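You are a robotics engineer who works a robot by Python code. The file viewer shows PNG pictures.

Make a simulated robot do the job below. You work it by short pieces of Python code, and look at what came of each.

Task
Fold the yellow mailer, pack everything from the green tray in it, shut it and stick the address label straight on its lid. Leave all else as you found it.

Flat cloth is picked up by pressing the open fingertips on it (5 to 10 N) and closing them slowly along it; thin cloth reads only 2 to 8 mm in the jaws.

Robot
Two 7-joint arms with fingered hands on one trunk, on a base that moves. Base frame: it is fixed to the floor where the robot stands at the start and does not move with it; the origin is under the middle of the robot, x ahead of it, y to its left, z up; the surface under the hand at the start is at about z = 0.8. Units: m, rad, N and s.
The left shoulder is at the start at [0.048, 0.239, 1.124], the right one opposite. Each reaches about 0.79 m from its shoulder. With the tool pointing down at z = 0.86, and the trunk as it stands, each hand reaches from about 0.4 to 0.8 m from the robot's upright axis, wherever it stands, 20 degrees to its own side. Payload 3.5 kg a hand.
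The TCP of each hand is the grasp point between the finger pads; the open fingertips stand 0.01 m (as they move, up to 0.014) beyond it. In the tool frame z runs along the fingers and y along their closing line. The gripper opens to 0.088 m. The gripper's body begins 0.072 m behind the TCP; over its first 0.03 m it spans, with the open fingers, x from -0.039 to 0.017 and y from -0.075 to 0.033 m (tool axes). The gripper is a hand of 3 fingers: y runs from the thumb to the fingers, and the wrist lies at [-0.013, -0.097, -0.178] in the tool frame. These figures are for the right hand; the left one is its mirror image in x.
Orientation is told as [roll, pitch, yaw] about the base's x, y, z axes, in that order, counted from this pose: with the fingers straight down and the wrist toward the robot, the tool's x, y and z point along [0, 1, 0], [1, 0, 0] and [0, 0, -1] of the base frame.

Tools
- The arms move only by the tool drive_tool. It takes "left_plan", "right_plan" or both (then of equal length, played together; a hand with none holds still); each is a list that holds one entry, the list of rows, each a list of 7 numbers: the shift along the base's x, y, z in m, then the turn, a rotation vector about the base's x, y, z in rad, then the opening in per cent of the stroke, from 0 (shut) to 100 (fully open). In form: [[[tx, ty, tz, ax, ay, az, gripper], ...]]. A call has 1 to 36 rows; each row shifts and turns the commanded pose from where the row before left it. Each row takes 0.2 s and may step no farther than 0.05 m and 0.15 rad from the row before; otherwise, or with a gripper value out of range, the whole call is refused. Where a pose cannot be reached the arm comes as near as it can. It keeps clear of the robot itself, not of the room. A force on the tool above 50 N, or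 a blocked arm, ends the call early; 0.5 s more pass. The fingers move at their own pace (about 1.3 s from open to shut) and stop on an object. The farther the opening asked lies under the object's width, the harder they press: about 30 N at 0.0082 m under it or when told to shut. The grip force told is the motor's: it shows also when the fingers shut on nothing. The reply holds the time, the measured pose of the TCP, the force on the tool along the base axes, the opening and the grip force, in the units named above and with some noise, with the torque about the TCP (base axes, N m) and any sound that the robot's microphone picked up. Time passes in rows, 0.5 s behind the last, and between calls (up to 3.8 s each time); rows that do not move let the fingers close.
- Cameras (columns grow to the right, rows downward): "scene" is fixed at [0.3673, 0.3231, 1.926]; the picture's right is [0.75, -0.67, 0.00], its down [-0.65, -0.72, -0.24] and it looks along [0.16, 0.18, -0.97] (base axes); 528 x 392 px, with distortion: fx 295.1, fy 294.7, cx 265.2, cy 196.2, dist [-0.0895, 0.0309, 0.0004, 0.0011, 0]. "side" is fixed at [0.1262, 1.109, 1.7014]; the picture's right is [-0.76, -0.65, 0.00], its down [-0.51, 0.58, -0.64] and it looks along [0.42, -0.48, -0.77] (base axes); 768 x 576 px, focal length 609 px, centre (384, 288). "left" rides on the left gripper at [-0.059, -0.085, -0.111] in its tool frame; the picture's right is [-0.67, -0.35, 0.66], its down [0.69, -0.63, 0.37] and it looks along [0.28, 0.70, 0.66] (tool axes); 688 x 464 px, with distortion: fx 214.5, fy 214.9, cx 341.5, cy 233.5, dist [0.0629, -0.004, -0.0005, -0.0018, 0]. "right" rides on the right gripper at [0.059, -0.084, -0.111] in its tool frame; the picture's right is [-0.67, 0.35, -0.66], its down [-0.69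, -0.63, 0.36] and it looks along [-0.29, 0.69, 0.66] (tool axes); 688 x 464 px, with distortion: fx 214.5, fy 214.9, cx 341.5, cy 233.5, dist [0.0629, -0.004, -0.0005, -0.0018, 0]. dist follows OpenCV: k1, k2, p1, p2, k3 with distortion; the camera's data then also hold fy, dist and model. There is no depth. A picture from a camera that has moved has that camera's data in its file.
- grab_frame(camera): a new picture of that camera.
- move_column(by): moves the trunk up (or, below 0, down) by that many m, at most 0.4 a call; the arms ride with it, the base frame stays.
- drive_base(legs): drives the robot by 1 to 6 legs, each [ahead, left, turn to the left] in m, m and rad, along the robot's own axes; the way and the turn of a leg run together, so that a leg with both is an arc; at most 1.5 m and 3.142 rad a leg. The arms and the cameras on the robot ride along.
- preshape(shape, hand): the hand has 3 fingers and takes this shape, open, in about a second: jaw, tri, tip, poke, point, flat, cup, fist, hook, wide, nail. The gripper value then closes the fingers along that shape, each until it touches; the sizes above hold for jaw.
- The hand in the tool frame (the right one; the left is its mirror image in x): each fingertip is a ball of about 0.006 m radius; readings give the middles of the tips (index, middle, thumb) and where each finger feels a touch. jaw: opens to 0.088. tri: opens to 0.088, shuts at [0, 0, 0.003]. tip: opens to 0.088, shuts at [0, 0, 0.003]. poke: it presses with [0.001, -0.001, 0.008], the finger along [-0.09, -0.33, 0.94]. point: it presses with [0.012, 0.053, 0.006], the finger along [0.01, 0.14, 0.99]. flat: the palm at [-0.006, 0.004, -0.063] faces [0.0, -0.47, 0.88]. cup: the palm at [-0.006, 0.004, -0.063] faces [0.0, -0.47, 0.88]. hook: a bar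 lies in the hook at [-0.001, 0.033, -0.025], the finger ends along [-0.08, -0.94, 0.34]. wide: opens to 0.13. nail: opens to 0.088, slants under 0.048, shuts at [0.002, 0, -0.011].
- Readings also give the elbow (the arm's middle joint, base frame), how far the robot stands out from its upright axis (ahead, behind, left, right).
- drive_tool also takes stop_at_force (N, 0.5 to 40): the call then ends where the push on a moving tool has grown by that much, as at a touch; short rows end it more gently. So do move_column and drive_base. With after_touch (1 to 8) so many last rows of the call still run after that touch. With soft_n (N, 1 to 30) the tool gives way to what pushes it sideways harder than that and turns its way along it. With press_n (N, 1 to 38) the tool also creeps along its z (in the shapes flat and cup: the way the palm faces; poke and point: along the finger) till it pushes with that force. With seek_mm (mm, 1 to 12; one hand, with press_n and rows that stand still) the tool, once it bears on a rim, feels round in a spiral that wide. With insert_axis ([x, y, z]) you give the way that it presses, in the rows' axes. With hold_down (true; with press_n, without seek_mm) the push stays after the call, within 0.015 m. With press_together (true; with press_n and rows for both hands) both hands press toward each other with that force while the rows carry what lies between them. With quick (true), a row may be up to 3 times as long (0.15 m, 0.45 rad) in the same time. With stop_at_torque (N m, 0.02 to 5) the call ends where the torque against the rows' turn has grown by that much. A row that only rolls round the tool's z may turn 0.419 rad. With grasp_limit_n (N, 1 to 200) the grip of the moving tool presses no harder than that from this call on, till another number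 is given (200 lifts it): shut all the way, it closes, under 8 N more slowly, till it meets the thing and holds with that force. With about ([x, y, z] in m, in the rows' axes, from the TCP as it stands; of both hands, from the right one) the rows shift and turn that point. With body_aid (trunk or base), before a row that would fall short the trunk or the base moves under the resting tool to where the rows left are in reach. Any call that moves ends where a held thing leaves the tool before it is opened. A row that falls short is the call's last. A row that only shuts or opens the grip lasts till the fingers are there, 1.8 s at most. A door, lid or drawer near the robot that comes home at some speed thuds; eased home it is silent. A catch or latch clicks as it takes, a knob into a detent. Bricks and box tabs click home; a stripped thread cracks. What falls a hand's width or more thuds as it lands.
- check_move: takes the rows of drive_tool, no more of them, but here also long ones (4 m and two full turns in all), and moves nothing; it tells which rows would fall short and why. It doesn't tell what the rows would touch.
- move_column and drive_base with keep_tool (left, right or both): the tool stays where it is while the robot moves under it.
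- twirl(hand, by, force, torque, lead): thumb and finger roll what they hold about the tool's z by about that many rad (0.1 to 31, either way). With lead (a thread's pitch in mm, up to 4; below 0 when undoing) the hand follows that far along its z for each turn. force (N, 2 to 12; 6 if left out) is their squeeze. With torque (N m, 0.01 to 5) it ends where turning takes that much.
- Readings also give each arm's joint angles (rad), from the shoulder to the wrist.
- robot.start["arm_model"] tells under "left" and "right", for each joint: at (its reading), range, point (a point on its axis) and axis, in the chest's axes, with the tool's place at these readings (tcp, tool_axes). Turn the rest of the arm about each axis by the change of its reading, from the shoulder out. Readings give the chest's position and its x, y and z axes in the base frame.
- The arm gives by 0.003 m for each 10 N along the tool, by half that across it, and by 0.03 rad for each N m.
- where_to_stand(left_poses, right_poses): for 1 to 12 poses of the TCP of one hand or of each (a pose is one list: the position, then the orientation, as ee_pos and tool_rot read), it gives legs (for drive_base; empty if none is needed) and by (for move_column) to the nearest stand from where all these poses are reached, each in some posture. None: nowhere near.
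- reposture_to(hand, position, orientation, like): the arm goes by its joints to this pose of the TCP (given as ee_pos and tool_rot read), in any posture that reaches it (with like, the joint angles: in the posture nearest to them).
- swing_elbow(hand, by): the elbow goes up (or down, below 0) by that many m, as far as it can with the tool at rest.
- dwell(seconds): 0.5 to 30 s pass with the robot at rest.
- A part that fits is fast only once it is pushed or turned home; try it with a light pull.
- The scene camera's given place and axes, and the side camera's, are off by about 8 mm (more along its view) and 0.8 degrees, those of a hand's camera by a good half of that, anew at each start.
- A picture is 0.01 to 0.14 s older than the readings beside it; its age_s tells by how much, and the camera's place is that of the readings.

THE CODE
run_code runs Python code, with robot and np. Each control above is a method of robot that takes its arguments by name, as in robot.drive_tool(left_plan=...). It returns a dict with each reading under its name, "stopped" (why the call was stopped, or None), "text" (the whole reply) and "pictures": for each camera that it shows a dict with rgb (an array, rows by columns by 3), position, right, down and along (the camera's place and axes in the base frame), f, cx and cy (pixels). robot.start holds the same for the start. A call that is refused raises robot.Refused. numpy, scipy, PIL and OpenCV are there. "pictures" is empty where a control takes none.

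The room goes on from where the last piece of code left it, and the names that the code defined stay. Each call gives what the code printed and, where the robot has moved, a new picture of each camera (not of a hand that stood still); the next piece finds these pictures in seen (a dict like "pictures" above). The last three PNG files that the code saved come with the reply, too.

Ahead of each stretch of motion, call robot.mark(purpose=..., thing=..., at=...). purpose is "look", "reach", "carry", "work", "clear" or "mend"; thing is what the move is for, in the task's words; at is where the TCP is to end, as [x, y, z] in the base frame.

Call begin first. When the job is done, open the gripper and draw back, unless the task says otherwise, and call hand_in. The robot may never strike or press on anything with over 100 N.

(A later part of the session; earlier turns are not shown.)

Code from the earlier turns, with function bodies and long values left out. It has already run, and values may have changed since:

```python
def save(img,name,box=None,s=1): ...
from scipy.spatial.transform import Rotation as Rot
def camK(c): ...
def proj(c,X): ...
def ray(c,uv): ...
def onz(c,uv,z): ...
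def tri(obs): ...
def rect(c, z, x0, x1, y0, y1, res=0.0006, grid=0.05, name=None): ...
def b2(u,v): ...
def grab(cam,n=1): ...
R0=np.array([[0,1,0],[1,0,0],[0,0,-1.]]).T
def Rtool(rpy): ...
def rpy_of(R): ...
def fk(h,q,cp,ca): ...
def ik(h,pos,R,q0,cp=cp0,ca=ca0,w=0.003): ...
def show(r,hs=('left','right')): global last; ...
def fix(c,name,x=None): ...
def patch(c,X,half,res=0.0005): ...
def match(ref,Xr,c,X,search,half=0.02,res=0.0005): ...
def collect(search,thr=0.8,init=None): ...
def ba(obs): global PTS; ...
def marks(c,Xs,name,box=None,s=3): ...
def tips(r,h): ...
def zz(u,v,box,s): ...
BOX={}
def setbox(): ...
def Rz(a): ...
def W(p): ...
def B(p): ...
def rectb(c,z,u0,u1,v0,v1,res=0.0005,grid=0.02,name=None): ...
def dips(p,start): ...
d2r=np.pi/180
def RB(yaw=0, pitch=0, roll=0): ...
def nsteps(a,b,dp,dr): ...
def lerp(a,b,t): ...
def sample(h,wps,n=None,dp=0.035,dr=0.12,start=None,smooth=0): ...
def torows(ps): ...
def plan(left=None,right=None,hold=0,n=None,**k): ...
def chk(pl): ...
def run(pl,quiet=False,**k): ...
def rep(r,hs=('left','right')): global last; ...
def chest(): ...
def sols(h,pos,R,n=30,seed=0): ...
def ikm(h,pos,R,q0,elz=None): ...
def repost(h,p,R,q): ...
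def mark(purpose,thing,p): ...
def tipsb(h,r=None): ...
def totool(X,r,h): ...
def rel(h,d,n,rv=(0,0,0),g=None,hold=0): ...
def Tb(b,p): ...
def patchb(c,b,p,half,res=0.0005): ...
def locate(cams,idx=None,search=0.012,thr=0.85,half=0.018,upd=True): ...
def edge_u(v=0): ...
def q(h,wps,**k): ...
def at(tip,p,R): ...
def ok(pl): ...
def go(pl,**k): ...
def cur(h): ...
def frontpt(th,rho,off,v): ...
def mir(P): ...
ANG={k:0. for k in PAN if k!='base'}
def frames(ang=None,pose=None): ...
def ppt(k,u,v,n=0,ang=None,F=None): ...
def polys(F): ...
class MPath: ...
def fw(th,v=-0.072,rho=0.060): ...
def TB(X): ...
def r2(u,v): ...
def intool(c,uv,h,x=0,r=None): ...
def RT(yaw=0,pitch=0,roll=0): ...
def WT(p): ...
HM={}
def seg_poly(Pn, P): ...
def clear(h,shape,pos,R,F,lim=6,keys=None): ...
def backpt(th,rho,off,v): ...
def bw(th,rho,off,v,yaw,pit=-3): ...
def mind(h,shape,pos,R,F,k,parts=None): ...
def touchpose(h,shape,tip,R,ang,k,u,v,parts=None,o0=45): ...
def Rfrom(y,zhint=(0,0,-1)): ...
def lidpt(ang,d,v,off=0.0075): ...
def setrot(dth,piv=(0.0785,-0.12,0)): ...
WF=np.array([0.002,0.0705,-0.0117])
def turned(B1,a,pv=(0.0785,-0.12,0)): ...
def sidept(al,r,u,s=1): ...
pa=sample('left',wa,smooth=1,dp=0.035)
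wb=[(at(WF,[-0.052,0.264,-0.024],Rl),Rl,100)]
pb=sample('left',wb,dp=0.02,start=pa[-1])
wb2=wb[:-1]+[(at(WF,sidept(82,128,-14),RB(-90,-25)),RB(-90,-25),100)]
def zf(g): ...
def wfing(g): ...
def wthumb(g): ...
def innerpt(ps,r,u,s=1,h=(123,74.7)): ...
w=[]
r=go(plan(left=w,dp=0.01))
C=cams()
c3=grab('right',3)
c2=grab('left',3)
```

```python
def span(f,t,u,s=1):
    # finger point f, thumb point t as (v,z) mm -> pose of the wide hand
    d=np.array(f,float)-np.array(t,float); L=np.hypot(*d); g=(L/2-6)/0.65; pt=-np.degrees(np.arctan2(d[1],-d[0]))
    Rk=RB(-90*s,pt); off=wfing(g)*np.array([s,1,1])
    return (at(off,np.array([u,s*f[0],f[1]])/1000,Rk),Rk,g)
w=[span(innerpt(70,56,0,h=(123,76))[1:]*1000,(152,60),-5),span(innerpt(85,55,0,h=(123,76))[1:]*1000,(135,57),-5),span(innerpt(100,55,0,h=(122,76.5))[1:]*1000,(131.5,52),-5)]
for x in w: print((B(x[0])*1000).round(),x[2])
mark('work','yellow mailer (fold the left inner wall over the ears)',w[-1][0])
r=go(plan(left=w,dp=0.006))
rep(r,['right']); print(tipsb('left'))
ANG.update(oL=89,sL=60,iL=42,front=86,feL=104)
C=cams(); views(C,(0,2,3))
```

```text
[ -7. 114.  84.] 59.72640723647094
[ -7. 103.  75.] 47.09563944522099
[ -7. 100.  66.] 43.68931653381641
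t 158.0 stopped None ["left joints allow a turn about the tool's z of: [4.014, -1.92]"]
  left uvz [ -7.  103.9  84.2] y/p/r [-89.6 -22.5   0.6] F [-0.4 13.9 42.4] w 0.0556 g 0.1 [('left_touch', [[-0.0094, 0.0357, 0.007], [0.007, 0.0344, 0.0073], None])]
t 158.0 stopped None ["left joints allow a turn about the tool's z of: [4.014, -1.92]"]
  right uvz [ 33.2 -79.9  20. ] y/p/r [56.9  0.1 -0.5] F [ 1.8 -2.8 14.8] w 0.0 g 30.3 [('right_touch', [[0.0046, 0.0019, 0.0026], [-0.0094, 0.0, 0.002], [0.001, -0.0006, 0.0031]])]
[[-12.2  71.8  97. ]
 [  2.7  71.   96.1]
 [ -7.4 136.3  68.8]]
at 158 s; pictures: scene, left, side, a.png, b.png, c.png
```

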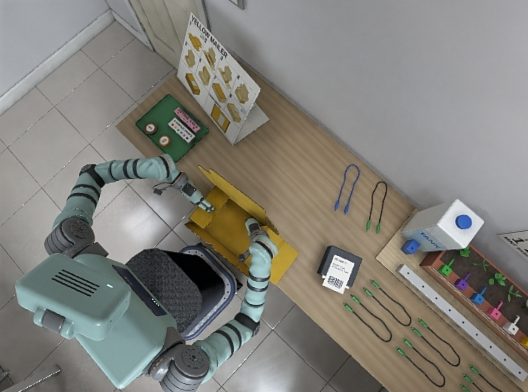

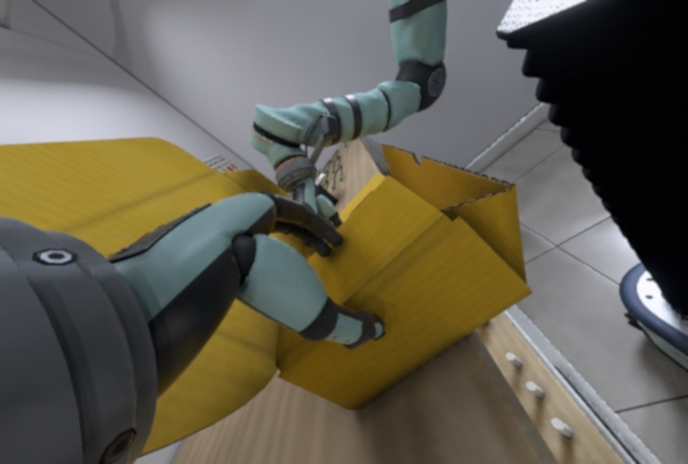

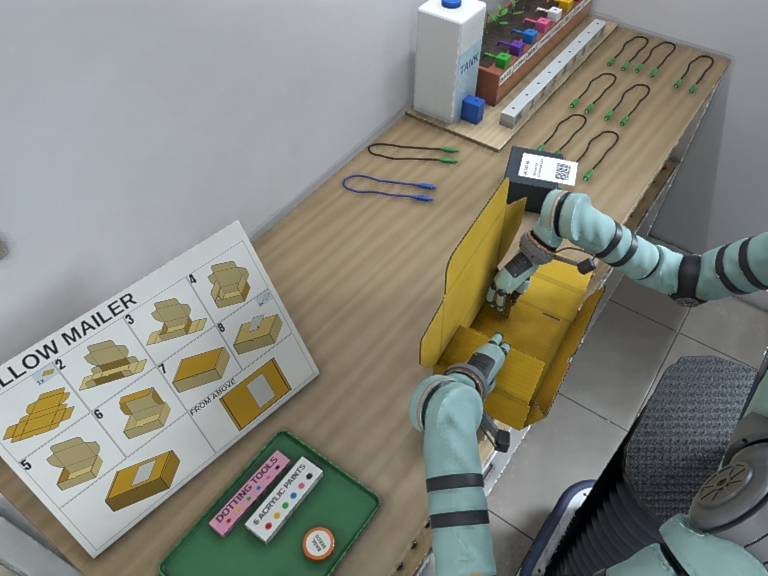

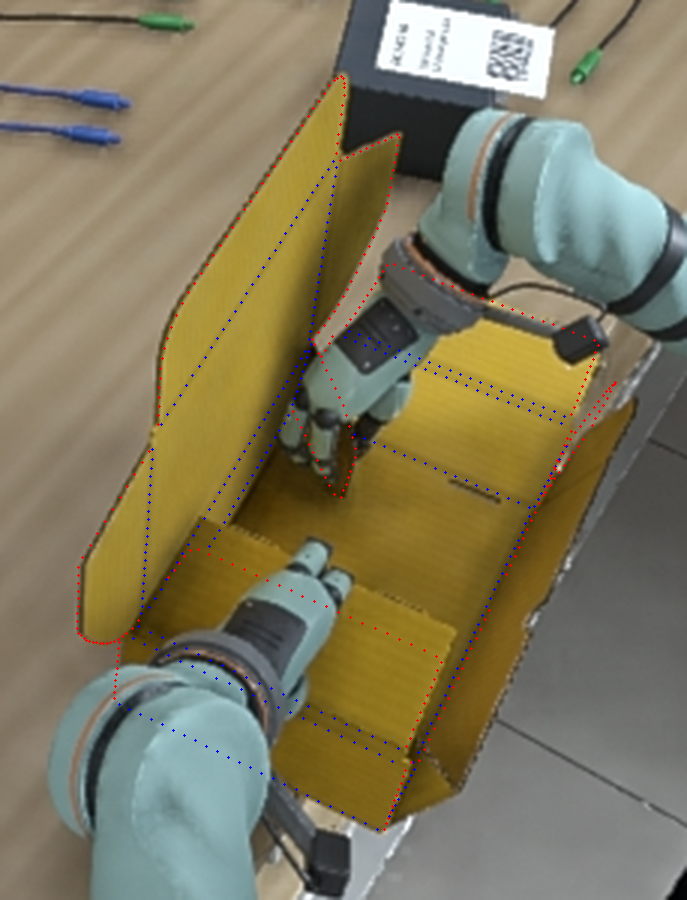

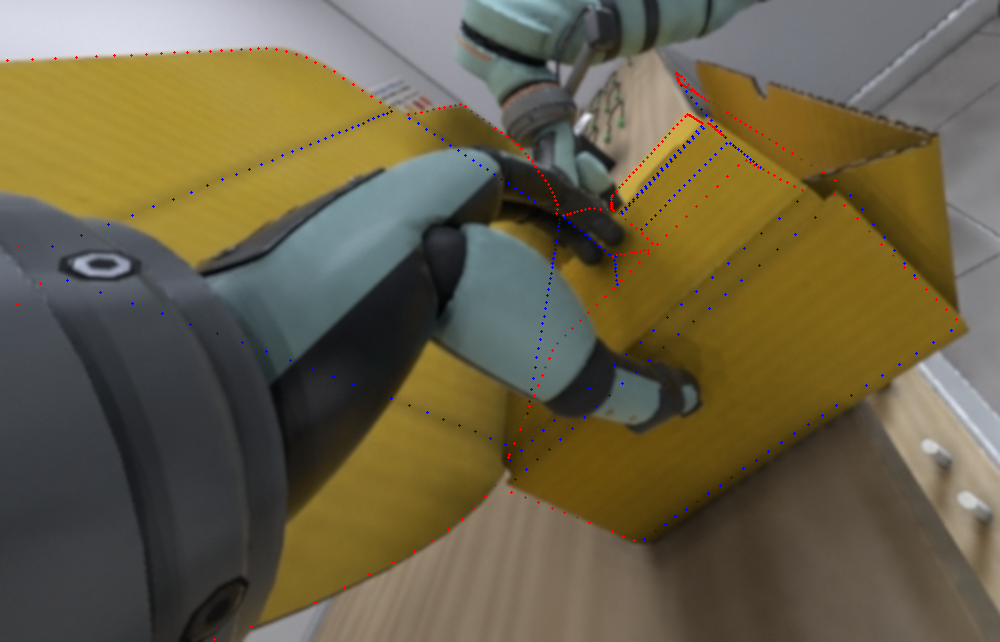

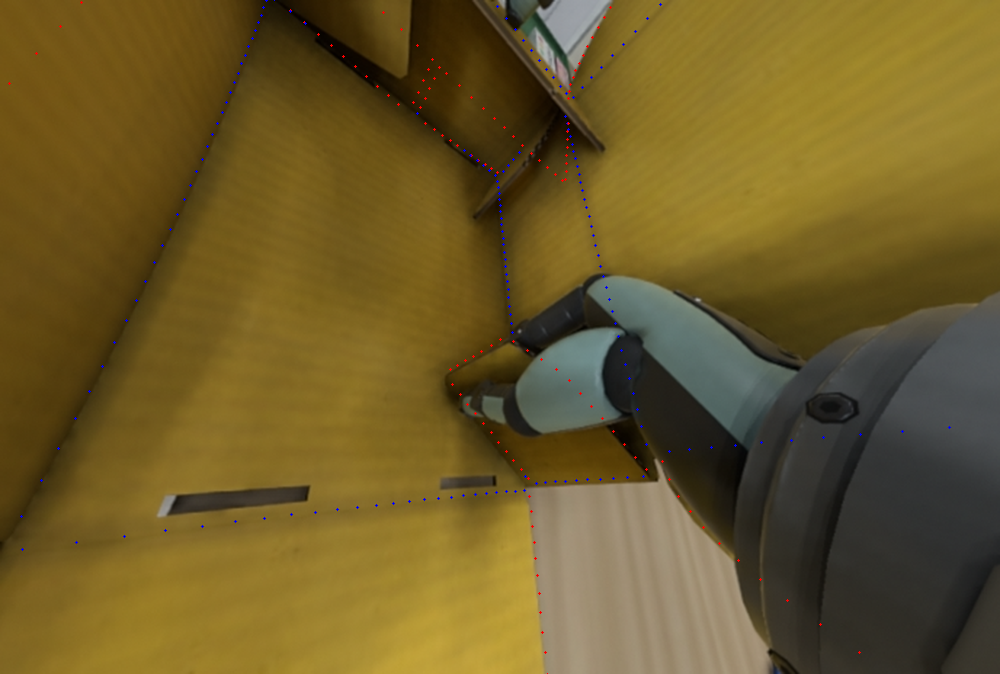

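```python
CMD={'left':w[-1]}
def span3(f,t,s=1,roll=0):
    f=np.array(f,float); t=np.array(t,float); d=f-t; L=np.linalg.norm(d); g=min(100,(L/2-6)/0.65)
    Rk=RB(np.degrees(np.arctan2(d[1],d[0])),0,0); pt=-np.degrees(np.arcsin(d[2]/L)); Rk=RB(np.degrees(np.arctan2(d[1],d[0])),pt,0)
    if roll: Rk=Rk@Rot.from_euler('y',roll*d2r).as_matrix()
    return (at(wfing(g)*np.array([s,1,1]),f/1000,Rk),Rk,g)
def hm(g):
    if g<=60: return HM['jaw'](1.3*g)
    a=(g-60)/40; return {k:(np.array(HM['w60'][k][0])*(1-a)+np.array(HM['w100'][k][0])*a,np.array(HM['w60'][k][1])*(1-a)+np.array(HM['w100'][k][1])*a,HM['w60'][k][2]) for k in HM['w60']}
def show(h,ws,As,lim=5):
    for x,A in zip(ws,As):
        e=Rot.from_matrix(Rz(-BOX['th'])@x[1]@R0.T).as_euler('ZXY',degrees=True)
        print((B(x[0])*1000).round(),e[[0,2,1]].round(),round(x[2]),clear(h,hm(x[2]),x[0],x[1],frames(dict(ANG,**A)),lim))
ANG.update(oL=89,sL=32,iL=20,front=64,feL=98,beL=92)
wA=[span3((-7,76,104),(-7,150,68)),span3((-10,85,117),(-25,168,78))]
wB=[span3((-15,87,117),(-75,165,76)),span3((-20,89,117),(-118,138,72)),span3((-24,91,117),(-132,112,60))]
wC=[span3((-25,91,117),(-110,106,57)),span3((-25,89,114),(-89.5,106,57))]
wD=[span3((-25,76,99),(-89,106,54)),span3((-25,69,83),(-89,106,50)),span3((-25,67,69),(-89,106,46))]
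show('left',wA+wB+wC+wD,[dict(sL=45,iL=25)]+[{}]*4+[dict(front=72),dict(front=89,feL=92),dict(front=89,feL=92,sL=45,iL=27),dict(front=89,feL=92,sL=58,iL=33),dict(front=89,feL=92,sL=66,iL=40)])
print(ok({'left':torows(sample('left',wA+wB+wC+wD,start=CMD['left']))}))
```

```text
[ -9. 114.  89.] [-90. -26.   0.] 54 ['idx2-iL -1-', 'mid2-iL -1-']
[-20. 127. 100.] [-80. -25.   0.] 62 ['idx2-iL -2-', 'mid2-iL -1-']
[-47. 125.  97.] [-52. -23.   0.] 73 ['idx2-iL -1-', 'mid2-iL 4-']
[-69. 111.  92.] [-27. -22.   0.] 82 ['idx2-iL -1-']
[-77.  99.  85.] [-11. -27.   0.] 86 ['idx2-iL -1-']
[-68.  97.  88.] [-10. -35.   0.] 72 ['idx2-iL -1-', 'th-front 4-']
[-60.  96.  88.] [-15. -41.   0.] 58 ['idx2-iL -6-', 'mid2-iL 3-', 'th-front 1-']
[-59.  90.  79.] [-25. -32.   0.] 55 ['idx2-iL -6-', 'mid2-iL -2-', 'th-front 1-']
[-59.  86.  69.] [-30. -24.   0.] 53 ['idx2-iL -3-', 'mid2-iL -3-', 'th-front 1-']
[-59.  85.  60.] [-31. -17.   0.] 51 ['idx2-iL -1-', 'mid2-iL -4-', 'th-front 1-']
20 rows: left hand would fall short: row 7, 8, 9, 10, 11, 12, 13, 14 (row 7: joint 4 at its end (1 is at the shoulder); short by 0.009 m and 0.122 rad; the last pose is in reach with the trunk moved by 0.05 m; with body_aid the robot looks for a place from which the rows are in reach)
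left fingertips at the last pose, as now bent (base frame): [[0.317, 0.582, 0.868], [0.322, 0.595, 0.869], [0.256, 0.61, 0.847]]
False
at 158 s; pictures: scene, side
```

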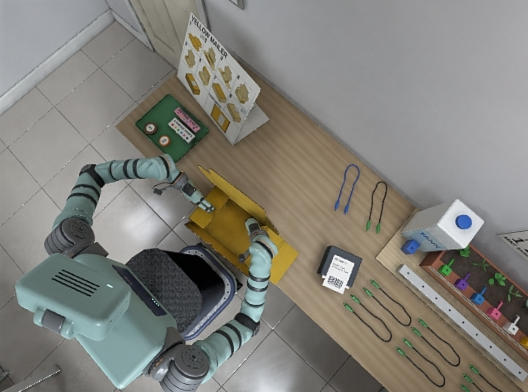

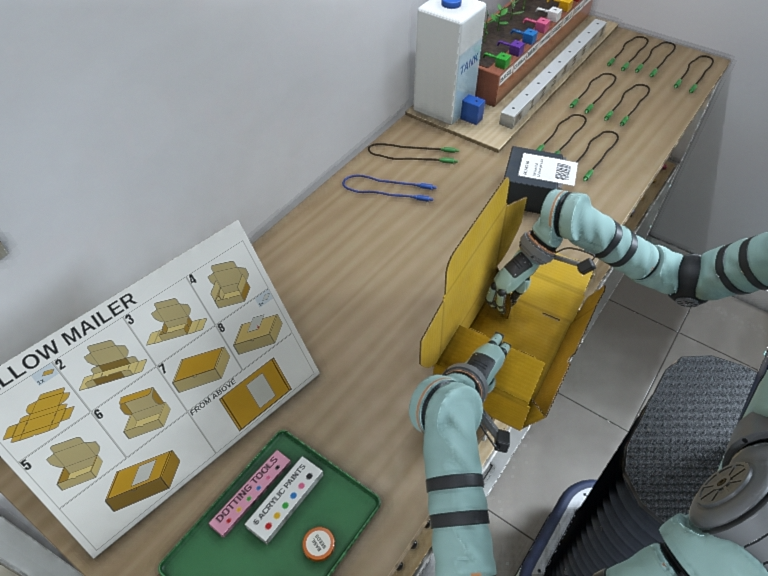

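```python
mark('mend','yellow mailer (ease the jammed left inner wall)',wA[-1][0])
r=go({'left':torows(sample('left',wA,start=CMD['left'],dp=0.015))}); CMD['left']=wA[-1]
rep(r,['right']); print(tipsb('left'))
print([ (j['range']) for j in robot.start['arm_model']['left']['joints']] if 'joints' in robot.start['arm_model']['left'] else robot.start['arm_model']['left'])
C=cams(); fit(C,['front','back','lid','oL','sL','iL','feL','beL','duL'],rads=(0.008,0.005,0.003,0.002)); views(C,(0,2,3))
```

```text
t 160.0 stopped None ["left joints allow a turn about the tool's z of: [4.189, -0.873]"]
  left uvz [-20.  127.2  99.5] y/p/r [-79.6 -25.2   0. ] F [-0.6  0.6  0.8] w 0.0801 g 0.1 [('left_touch', [[-0.0054, 0.0463, 0.0095], [0.0065, 0.0485, 0.0104], None])]
t 160.0 stopped None ["left joints allow a turn about the tool's z of: [4.189, -0.873]"]
  right uvz [ 35.8 -79.5  21.5] y/p/r [57.  -0.  -0.2] F [-0.7  2.1 14.1] w 0.0 g 30.2 [('right_touch', [[0.0056, 0.002, 0.0034], [-0.0083, -0.0007, 0.0007], [0.0017, -0.0015, 0.0031]])]
[[-17.8  84.4 115. ]
 [ -2.8  85.1 116.6]
 [-27.6 168.3  77.9]]
{'at': [-0.81245, 1.2973, 1.34181, 2.44102, 2.01743, -1.531, 0.9334], 'range': [[-1.15192, 2.96706], [-0.40143, 2.56563], [-2.56563, 2.56563], [0.03491, 2.51327], [-2.86234, 2.86234], [-2.86234, 2.86234], [-3.00197, 3.00197]], 'point': [[0.0374, 0.1713, 0.0012], [0.023, 0.2368, 0.0072], [-0.0126, 0.3193, -0.0026], [-0.0741, 0.5228, -0.0097], [0.0069, 0.5073, 0.0395], [0.1592, 0.4201, 0.1229], [0.1995, 0.4202, 0.0854]], 'axis': [[0.0009, -0.9549, -0.297], [0.689, 0.2158, -0.6918], [0.394, -0.9128, 0.1076], [0.533, 0.1315, -0.8358], [-0.7839, 0.4486, -0.4293], [-0.8402, -0.5152, -0.1694], [-0.7316, -0.0018, 0.6817]], 'slides': [False, False, False, False, False, False, False], 'tcp': [0.2856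, 0.4078, -0.0354], 'tool_axes': [[-0.0003, 1.0, 0.0023], [0.9847, -0.0001, 0.174], [0.174, 0.0023, -0.9847]]}
fit n [505, 503, 283, 216] med 0.73 x=362.0(+0.3,±0.1) y=525.3(-0.5,±0.1) th=11.0(-0.2,±0.0) front=67.3(+3.3,±0.2) back=93.3(-0.5,±0.2) lid=-5.0(+0.7,±0.2) oL=89.7(+0.7,±0.2) sL=31.9(-0.1,±3.0) iL=22.4(+2.4,±3.0) feL=99.8(+1.8,±0.6) beL=100.3(+8.3,±0.6) duL=-3.4(+1.7,±0.5)
at 160 s; pictures: scene, left, side, a.png, b.png, c.png
```

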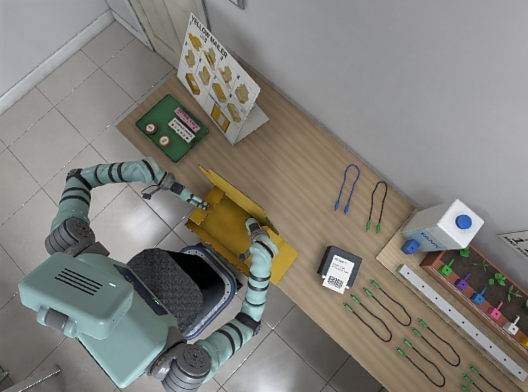

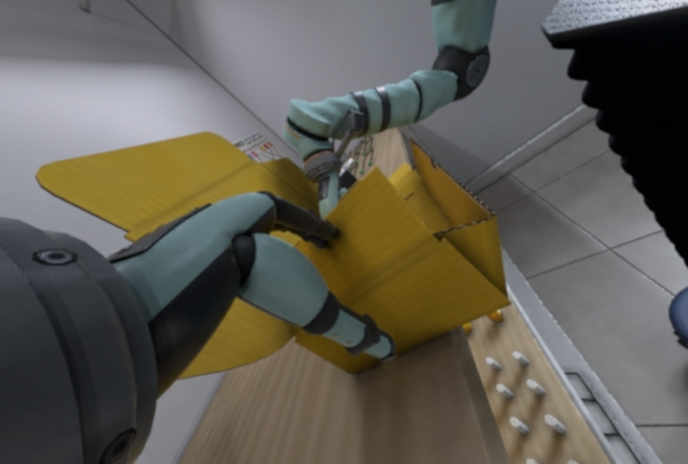

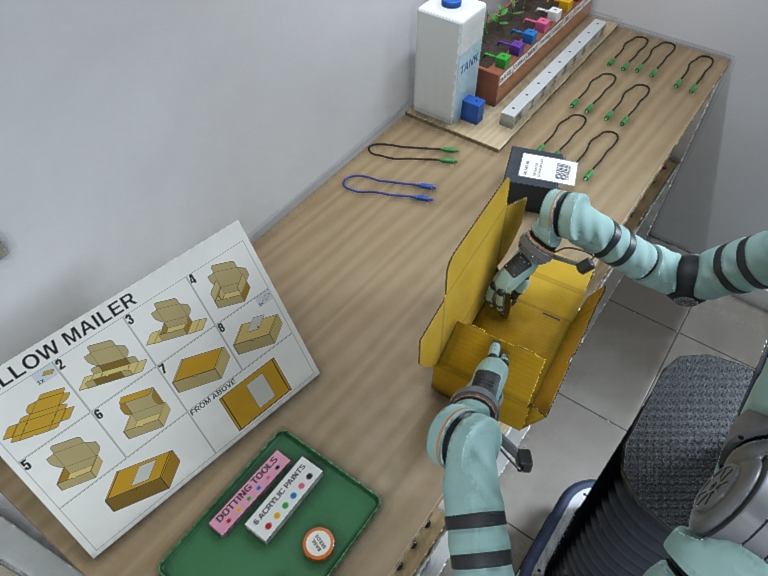

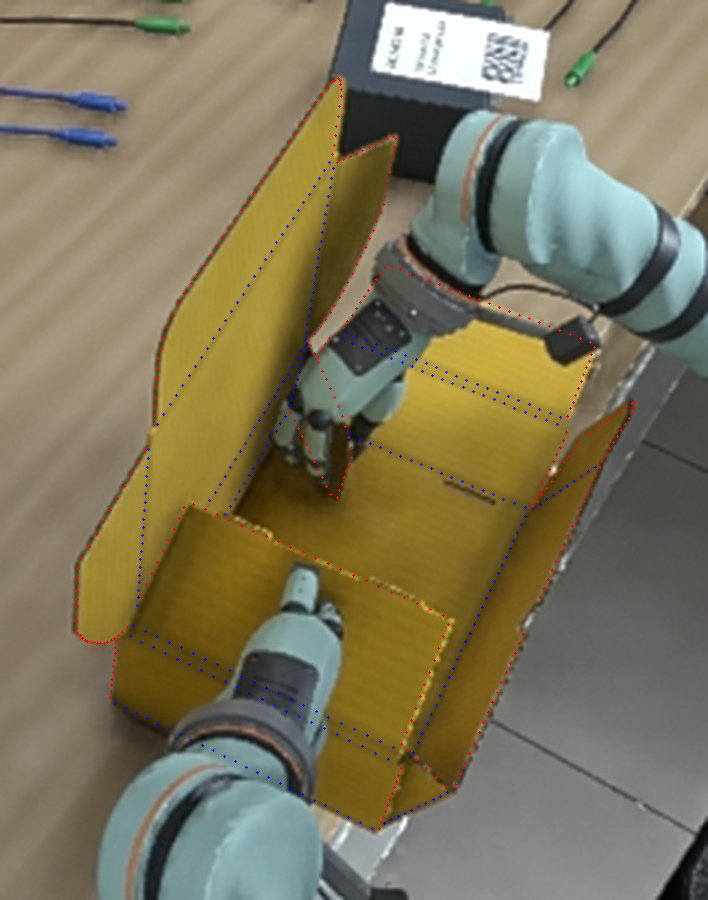

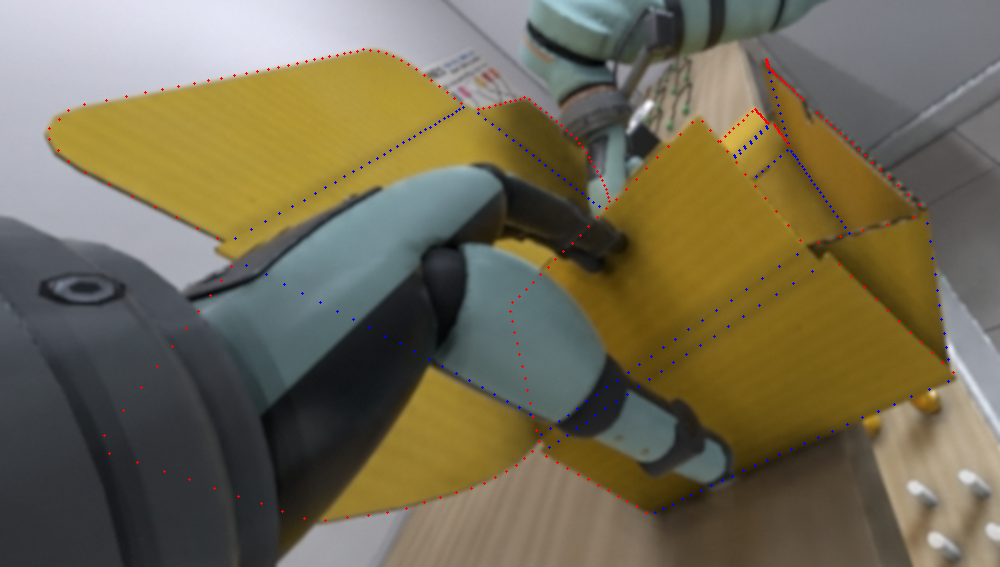

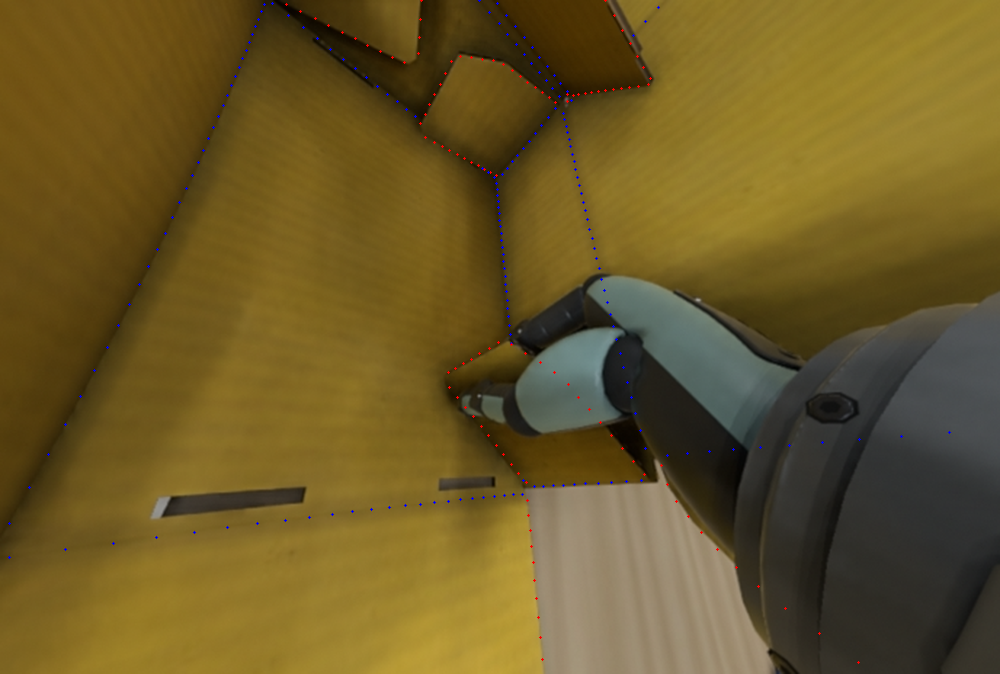

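```python
def pose6(x): return [*map(float,x[0]),*map(float,rpy_of(x[1]))]
print(robot.where_to_stand(left_poses=[pose6(x) for x in wB+wC+wD],right_poses=[pose6(cur('right'))]))
q0=np.array(last['left_joint angles']); print(q0,last['chest position'] if 'chest position' in last else [k for k in last])
hd=np.array([np.cos(0.08),np.sin(0.08),0])
for d in (0,0.06,0.10,0.13):
    qq=q0.copy(); out=[]
    for x in wB+wC+wD:
        res=ikm('left',x[0]+hd*d,x[1],qq); qq=np.array(res[0]); out.append((round(float(qq[3]),2),np.round(res[1],3)))
    print(d,out,qq.round(2))
```

```text
{'stopped': None, 'text': 'legs: []\nby: 0.1', 'legs': [], 'by': 0.1, 'pictures': {}}
[ 0.358  0.965 -0.279  2.248  1.827 -1.054 -0.257] [-0.0391, 0.491, 1.1225]
0 [(2.49, np.float64(0.017)), (2.49, np.float64(0.055)), (2.49, np.float64(0.027)), (2.49, np.float64(0.016)), (2.49, np.float64(0.011)), (2.49, np.float64(0.023)), (2.49, np.float64(0.023)), (2.49, np.float64(0.016))] [-0.17 -0.38 -0.34  2.49  0.42 -1.66  0.01]
0.06 [(2.37, np.float64(0.0)), (2.49, np.float64(0.01)), (2.49, np.float64(0.0)), (2.47, np.float64(0.0)), (2.45, np.float64(0.0)), (2.46, np.float64(0.0)), (2.44, np.float64(0.0)), (2.4, np.float64(0.0))] [ 0.33  0.42 -0.51  2.4   0.64 -1.67  0.92]
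0.1 [(2.24, np.float64(0.0)), (2.42, np.float64(0.0)), (2.4, np.float64(0.0)), (2.37, np.float64(0.0)), (2.35, np.float64(0.0)), (2.35, np.float64(0.0)), (2.32, np.float64(0.0)), (2.28, np.float64(0.0))] [ 0.48  0.52 -0.54  2.28  0.69 -1.57  0.99]
0.13 [(2.13, np.float64(0.0)), (2.32, np.float64(0.0)), (2.32, np.float64(0.0)), (2.29, np.float64(0.0)), (2.27, np.float64(0.0)), (2.26, np.float64(0.0)), (2.22, np.float64(0.0)), (2.18, np.float64(0.0))] [ 0.57  0.58 -0.57  2.18  0.71 -1.49  1.01]
at 160 s; pictures: scene, side
```

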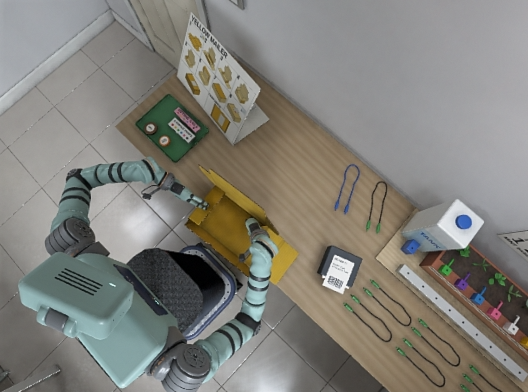

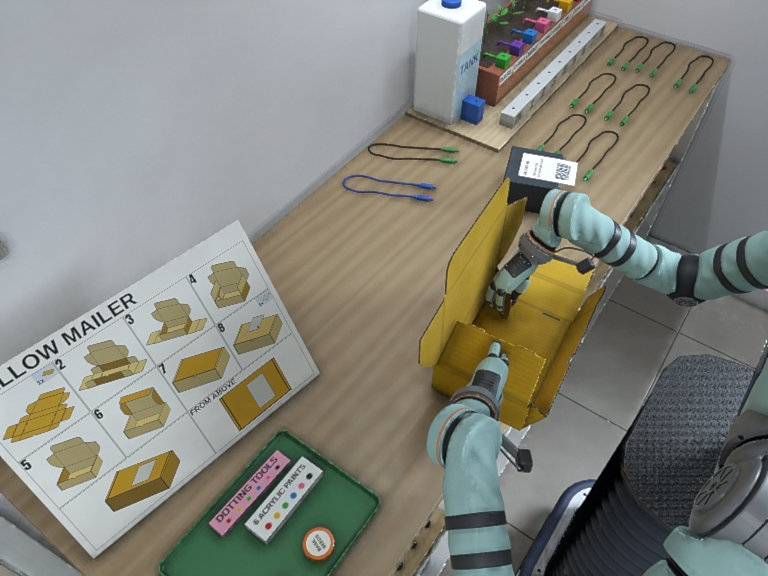

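```python
X=onz(C[1],(58,369),0.0); print('nearest furniture foot behind',X)
assert np.ravel(X)[0]<-0.55 or abs(np.ravel(X)[1]-0.48)>0.45
mark('mend','yellow mailer (make room for the left arm at the front wall)',CMD['left'][0])
r=robot.drive_base(legs=[[-0.105,0,0]],keep_tool='both'); rep(r); print(tipsb('left'), r['robot x, y, heading'] if 'robot x, y, heading' in r else r['text'])
wC=[span3((-25,91,117),(-110,106,57)),span3((-25,90,115),(-89.5,106,58))]
pl={'left':torows(sample('left',wB+wC+wD))}; print(ok(pl))
```

```text
nearest furniture foot behind [[-1.0459  0.6803  0.    ]]
t 163.0 stopped None 
  left uvz [-18.8 128.2  97.9] y/p/r [-79.5 -25.2   0. ] F [-0.5 -0.3  0. ] w 0.0806 g 0.1 [('left_touch', [None, [0.0055, 0.0475, 0.0101], None])]
  right uvz [ 37.3 -78.3  21.1] y/p/r [57.2 -0.  -0.2] F [-1.   1.8 12. ] w 0.0 g 30.6 [('right_touch', [[0.0053, 0.0011, 0.0025], [-0.009, -0.0012, 0.001], [0.0019, -0.0016, 0.0026]])]
[[-16.   84.9 115.4]
 [ -1.2  88.2 114.6]
 [-26.5 169.2  76.3]] [-0.1654, 0.4799, 0.08]
True
at 163 s; pictures: scene, side
```

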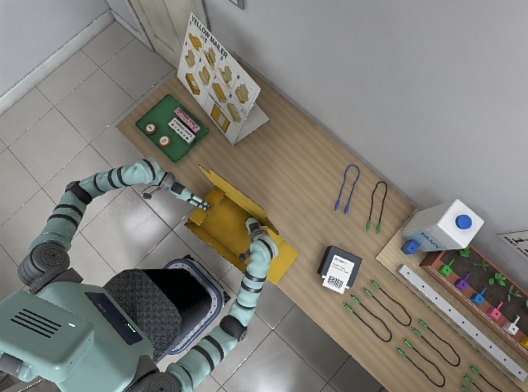

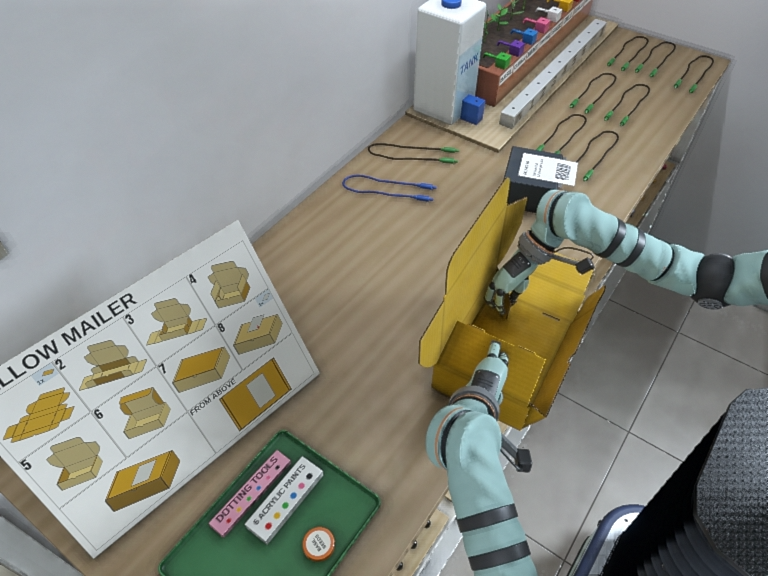

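```python
C=cams(); fit(C,['front','back','lid','oL','iL','feL','beL'],rads=(0.005,0.003,0.002))
wB=[span3((-15,88,118),(-75,167,76)),span3((-20,90,118),(-120,140,72)),span3((-24,92,118),(-131,112,58))]
wC=[span3((-25,92,118),(-110,106,56)),span3((-25,92,117),(-89,106,57))]
show('left',wB+wC,[{}]*3+[dict(front=72),dict(front=89,feL=92)],8)
pa=sample('left',wB,dp=0.02,dr=0.12); pb=sample('left',wC,dp=0.008,dr=0.06,start=pa[-1])
mark('work','yellow mailer (hold the front wall upright)',wC[-1][0])
r=go({'left':torows(pa+pb[1:])}); CMD['left']=wC[-1]
rep(r,['right']); print(tipsb('left'))
ANG.update(front=88,feL=94)
C=cams(); fit(C,['front','back','lid','oL','iL','feL','beL'],rads=(0.008,0.005,0.003,0.002)); views(C,(0,2,3))
```

```text
fit n [498, 501, 289, 176] med 0.7 x=361.1(-0.9,±0.1) y=525.2(-0.2,±0.1) th=11.0(-0.0,±0.0) front=67.6(+0.3,±0.1) back=92.2(-1.1,±0.2) lid=-3.6(+1.5,±0.2) oL=89.9(+0.2,±0.2) iL=22.6(+0.2,±0.3) feL=99.3(-0.5,±0.7) beL=100.0(-0.3,±0.6)
[-47. 126.  97.] [-53. -23.   0.] 74 ['idx2-iL 4-']
[-70. 113.  92.] [-27. -22.   0.] 84 ['idx2-iL 4-']
[-76. 100.  84.] [-11. -29.   0.] 86 ['idx2-iL 4-']
[-68.  97.  88.] [ -9. -36.   0.] 72 ['idx2-iL 4-', 'th-front 4-']
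[-59.  97.  89.] [-12. -42.   0.] 59 ['idx2-iL 2-', 'th-front 0-']
t 166.7 stopped None ["left joints allow a turn about the tool's z of: [4.712, -0.873]"]
  left uvz [-60.9  96.7  89.6] y/p/r [-12.5 -41.9   0.3] F [-0.2  1.3  1.6] w 0.0349 g 4.9 [('left_touch', [[-0.0071, 0.0245, 0.0092], None, [0.0005, -0.014, 0.0069]])]
t 166.7 stopped None ["left joints allow a turn about the tool's z of: [4.712, -0.873]"]
  right uvz [ 38.  -80.4  20.5] y/p/r [57.2 -0.  -0.2] F [ 1.4 -1.8  3.9] w 0.0 g 29.8 [('right_touch', [[0.0059, 0.0032, 0.0035], [-0.0091, -0.001, 0.0017], [0.0025, -0.0013, 0.0033]])]
[[-41.1  87.7 103.2]
 [-35.7 100.  106.8]
 [-70.9  99.6  76.6]]
fit n [508, 430, 225, 221] med 0.78 x=368.5(+7.4,±0.1) y=528.4(+3.3,±0.1) th=7.7(-3.3,±0.0) front=85.5(-2.5,±0.3) back=94.0(+1.8,±0.2) lid=-6.0(-2.5,±0.2) oL=88.4(-1.5,±0.2) iL=37.5(+14.9,±0.3) feL=103.3(+9.3,±0.5) beL=89.4(-10.6,±0.7)
at 167 s; pictures: scene, left, side, a.png, b.png, c.png
```

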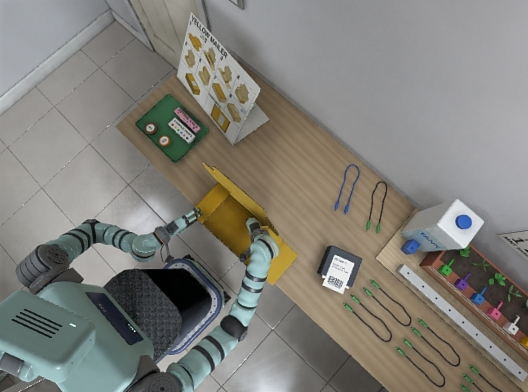

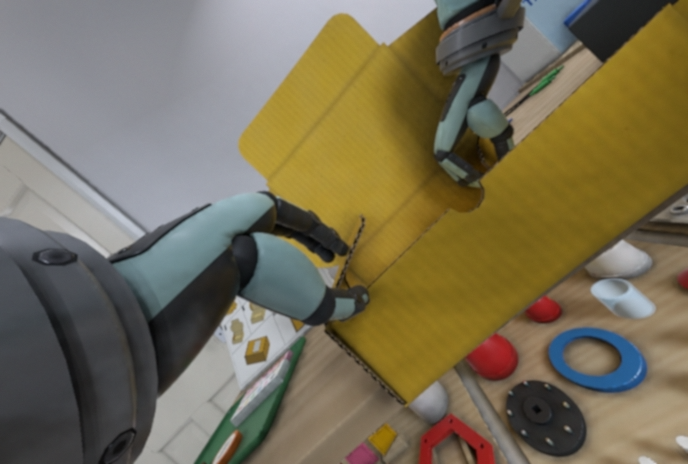

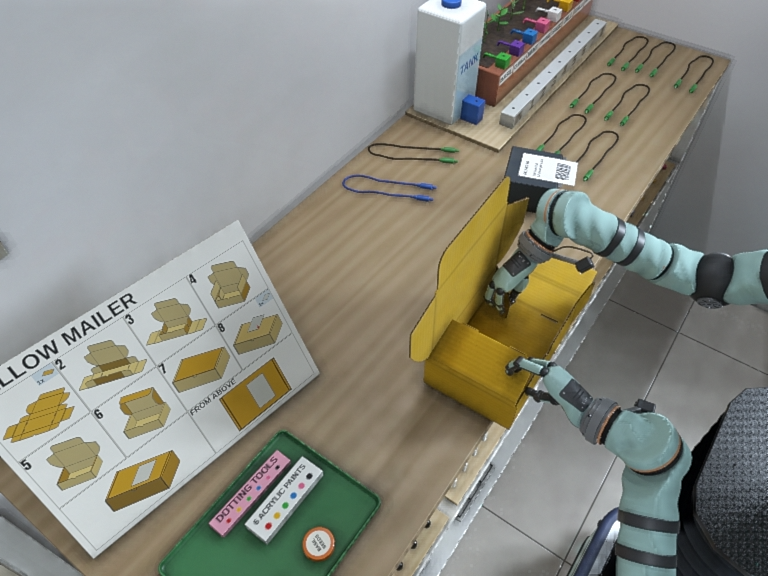

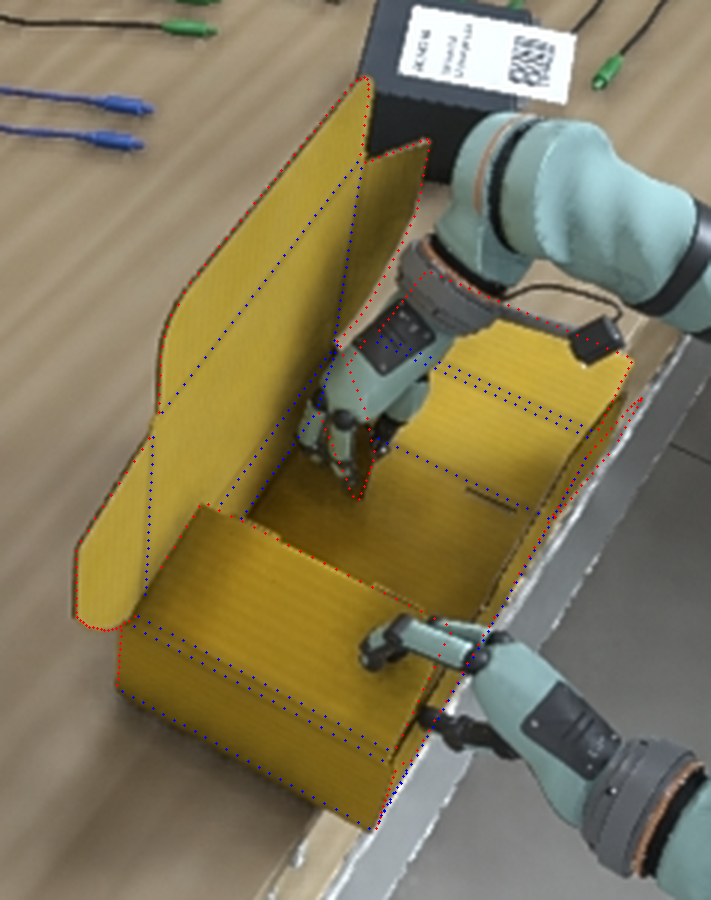

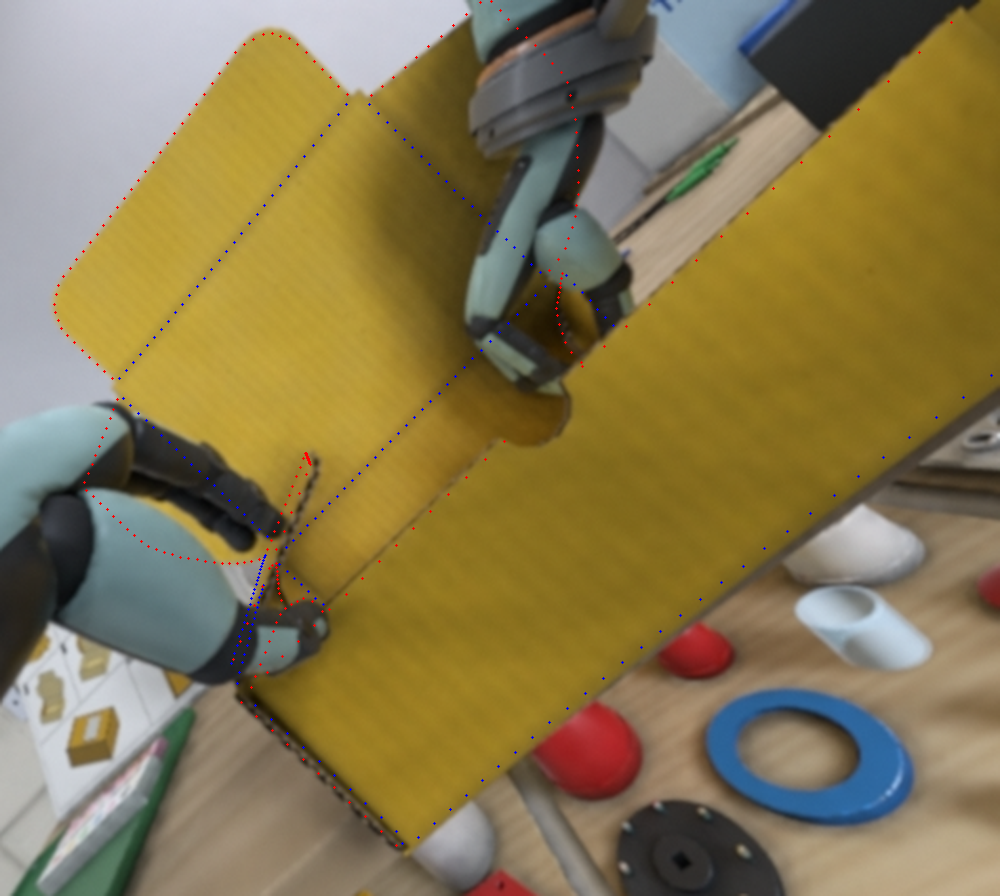

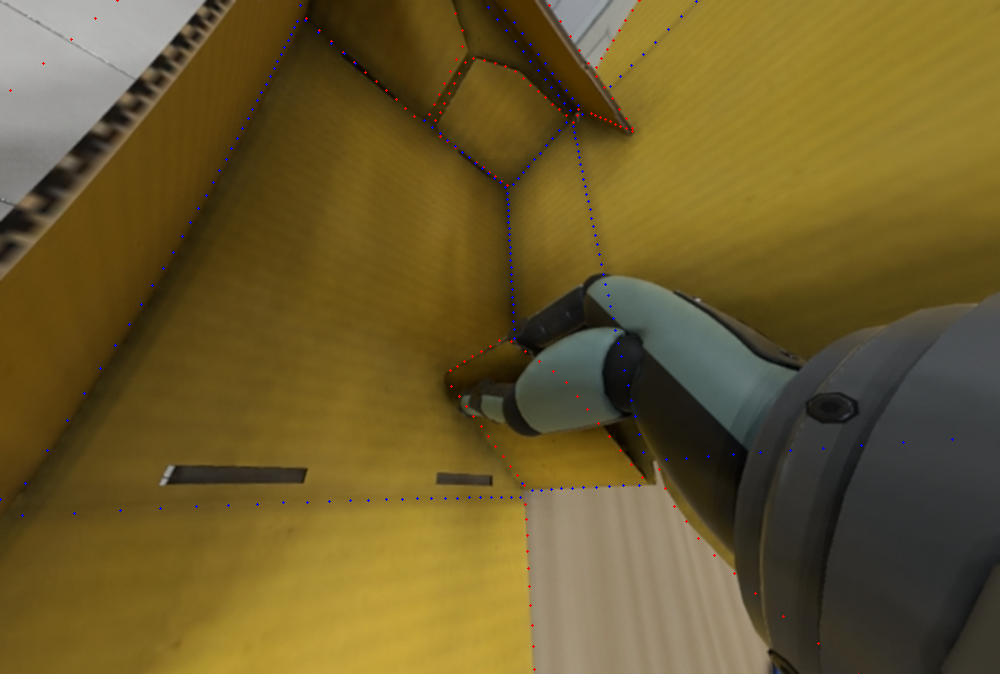

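```python
fit(C,['front','back','lid','oL','sL','iL','feL','beL','feR','beR','duL'],rads=(0.004,0.003,0.002))
rep(last); print(tipsb('left')); print(last['text'])
c3=grab('right',3); c2=grab('left',3)
save(c3['rgb'],'a.png',(160,0,480,160),4); save(c2['rgb'],'b.png',(280,180,420,360),6); save(C[0]['rgb'],'c.png',(410,300,590,440),6)
```

```text
fit n [515, 439, 216, 225] med 0.66 x=368.8(+0.4,±0.1) y=528.8(+0.4,±0.1) th=7.5(-0.2,±0.0) front=84.9(-0.6,±0.3) back=93.0(-1.0,±0.2) lid=-4.5(+1.6,±0.2) oL=88.2(-0.3,±0.2) sL=43.6(+11.8,±1.9) iL=26.1(-11.5,±2.0) feL=104.0(+0.7,±0.6) beL=91.0(+1.6,±0.7) feR=-5.0(+2.9,±0.5) beR=133.2(-0.9,±0.3) duL=-2.0(+1.4,±0.5)
t 166.7 stopped None ["left joints allow a turn about the tool's z of: [4.712, -0.873]"]
  left uvz [-74.9  90.1  89.6] y/p/r [ -9.  -41.9   0.3] F [-0.2  1.2  1.6] w 0.0349 g 4.9 [('left_touch', [[-0.0071, 0.0245, 0.0092], None, [0.0005, -0.014, 0.0069]])]
  right uvz [ 34.7 -80.6  20.5] y/p/r [60.7  0.  -0.2] F [ 1.5 -1.7  3.9] w 0.0 g 29.8 [('right_touch', [[0.0059, 0.0032, 0.0035], [-0.0091, -0.001, 0.0017], [0.0025, -0.0013, 0.0033]])]
[[-54.6  82.4 103.2]
 [-50.   95.  106.8]
 [-85.1  92.4  76.6]]
time_s: 166.7
left_ee_pos: [0.2828, 0.6084, 0.8896]
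left_tool_rot: [0.007, -0.732, -0.03]
left_contact_force: [-0.4, 1.2, 1.6]
left_wrist_torque: [-0.03, -0.03, 0.05]
left_gripper_width: 0.0349
left_finger_force: 4.9
left_shape: wide
left_fingertips: [[-0.0044, 0.0249, 0.0041], [0.0088, 0.0292, 0.0032], [0.0006, -0.0164, 0.0027]]
left_touch: [[-0.0071, 0.0245, 0.0092], -, [0.0005, -0.014, 0.0069]]
left_joint angles: [0.321, 0.476, -0.742, 2.347, -0.204, -1.401, 1.326]
left_elbow: [-0.0596, 0.8479, 0.8445]
right_ee_pos: [0.4137, 0.4535, 0.8205]
right_tool_rot: [-0.004, 0.0, 1.191]
right_contact_force: [1.7, -1.5, 3.9]
right_wrist_torque: [-0.03, -0.02, 0.01]
right_gripper_width: 0.0
right_finger_force: 29.8
right_shape: jaw
right_fingertips: [[0.0066, 0.0051, 0.0032], [-0.0101, 0.0018, 0.0007], [0.0017, -0.0036, 0.0027]]
right_touch: [[0.0059, 0.0032, 0.0035], [-0.0091, -0.001, 0.0017], [0.0025, -0.0013, 0.0033]]
right_joint angles: [0.857, 0.239, -0.194, 1.408, 1.337, -1.772, -0.07]
right_elbow: [0.1461, 0.2354, 0.9062]
left joints allow a turn about the tool's z of: [4.712, -0.873]
trunk travel left (down, up): [-0.201, 0.253]
robot x, y, heading: [-0.1653, 0.4798, 0.078]
stands out: [0.61, 0.253, 0.427, 0.333]
chest position: [-0.1417, 0.4818, 1.1228]
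chest axes: [[0.982, 0.0798, -0.1714], [-0.081, 0.9967, -0.0001], [0.1709, 0.014, 0.9852]]
at 167 s; pictures: a.png, b.png, c.png
```

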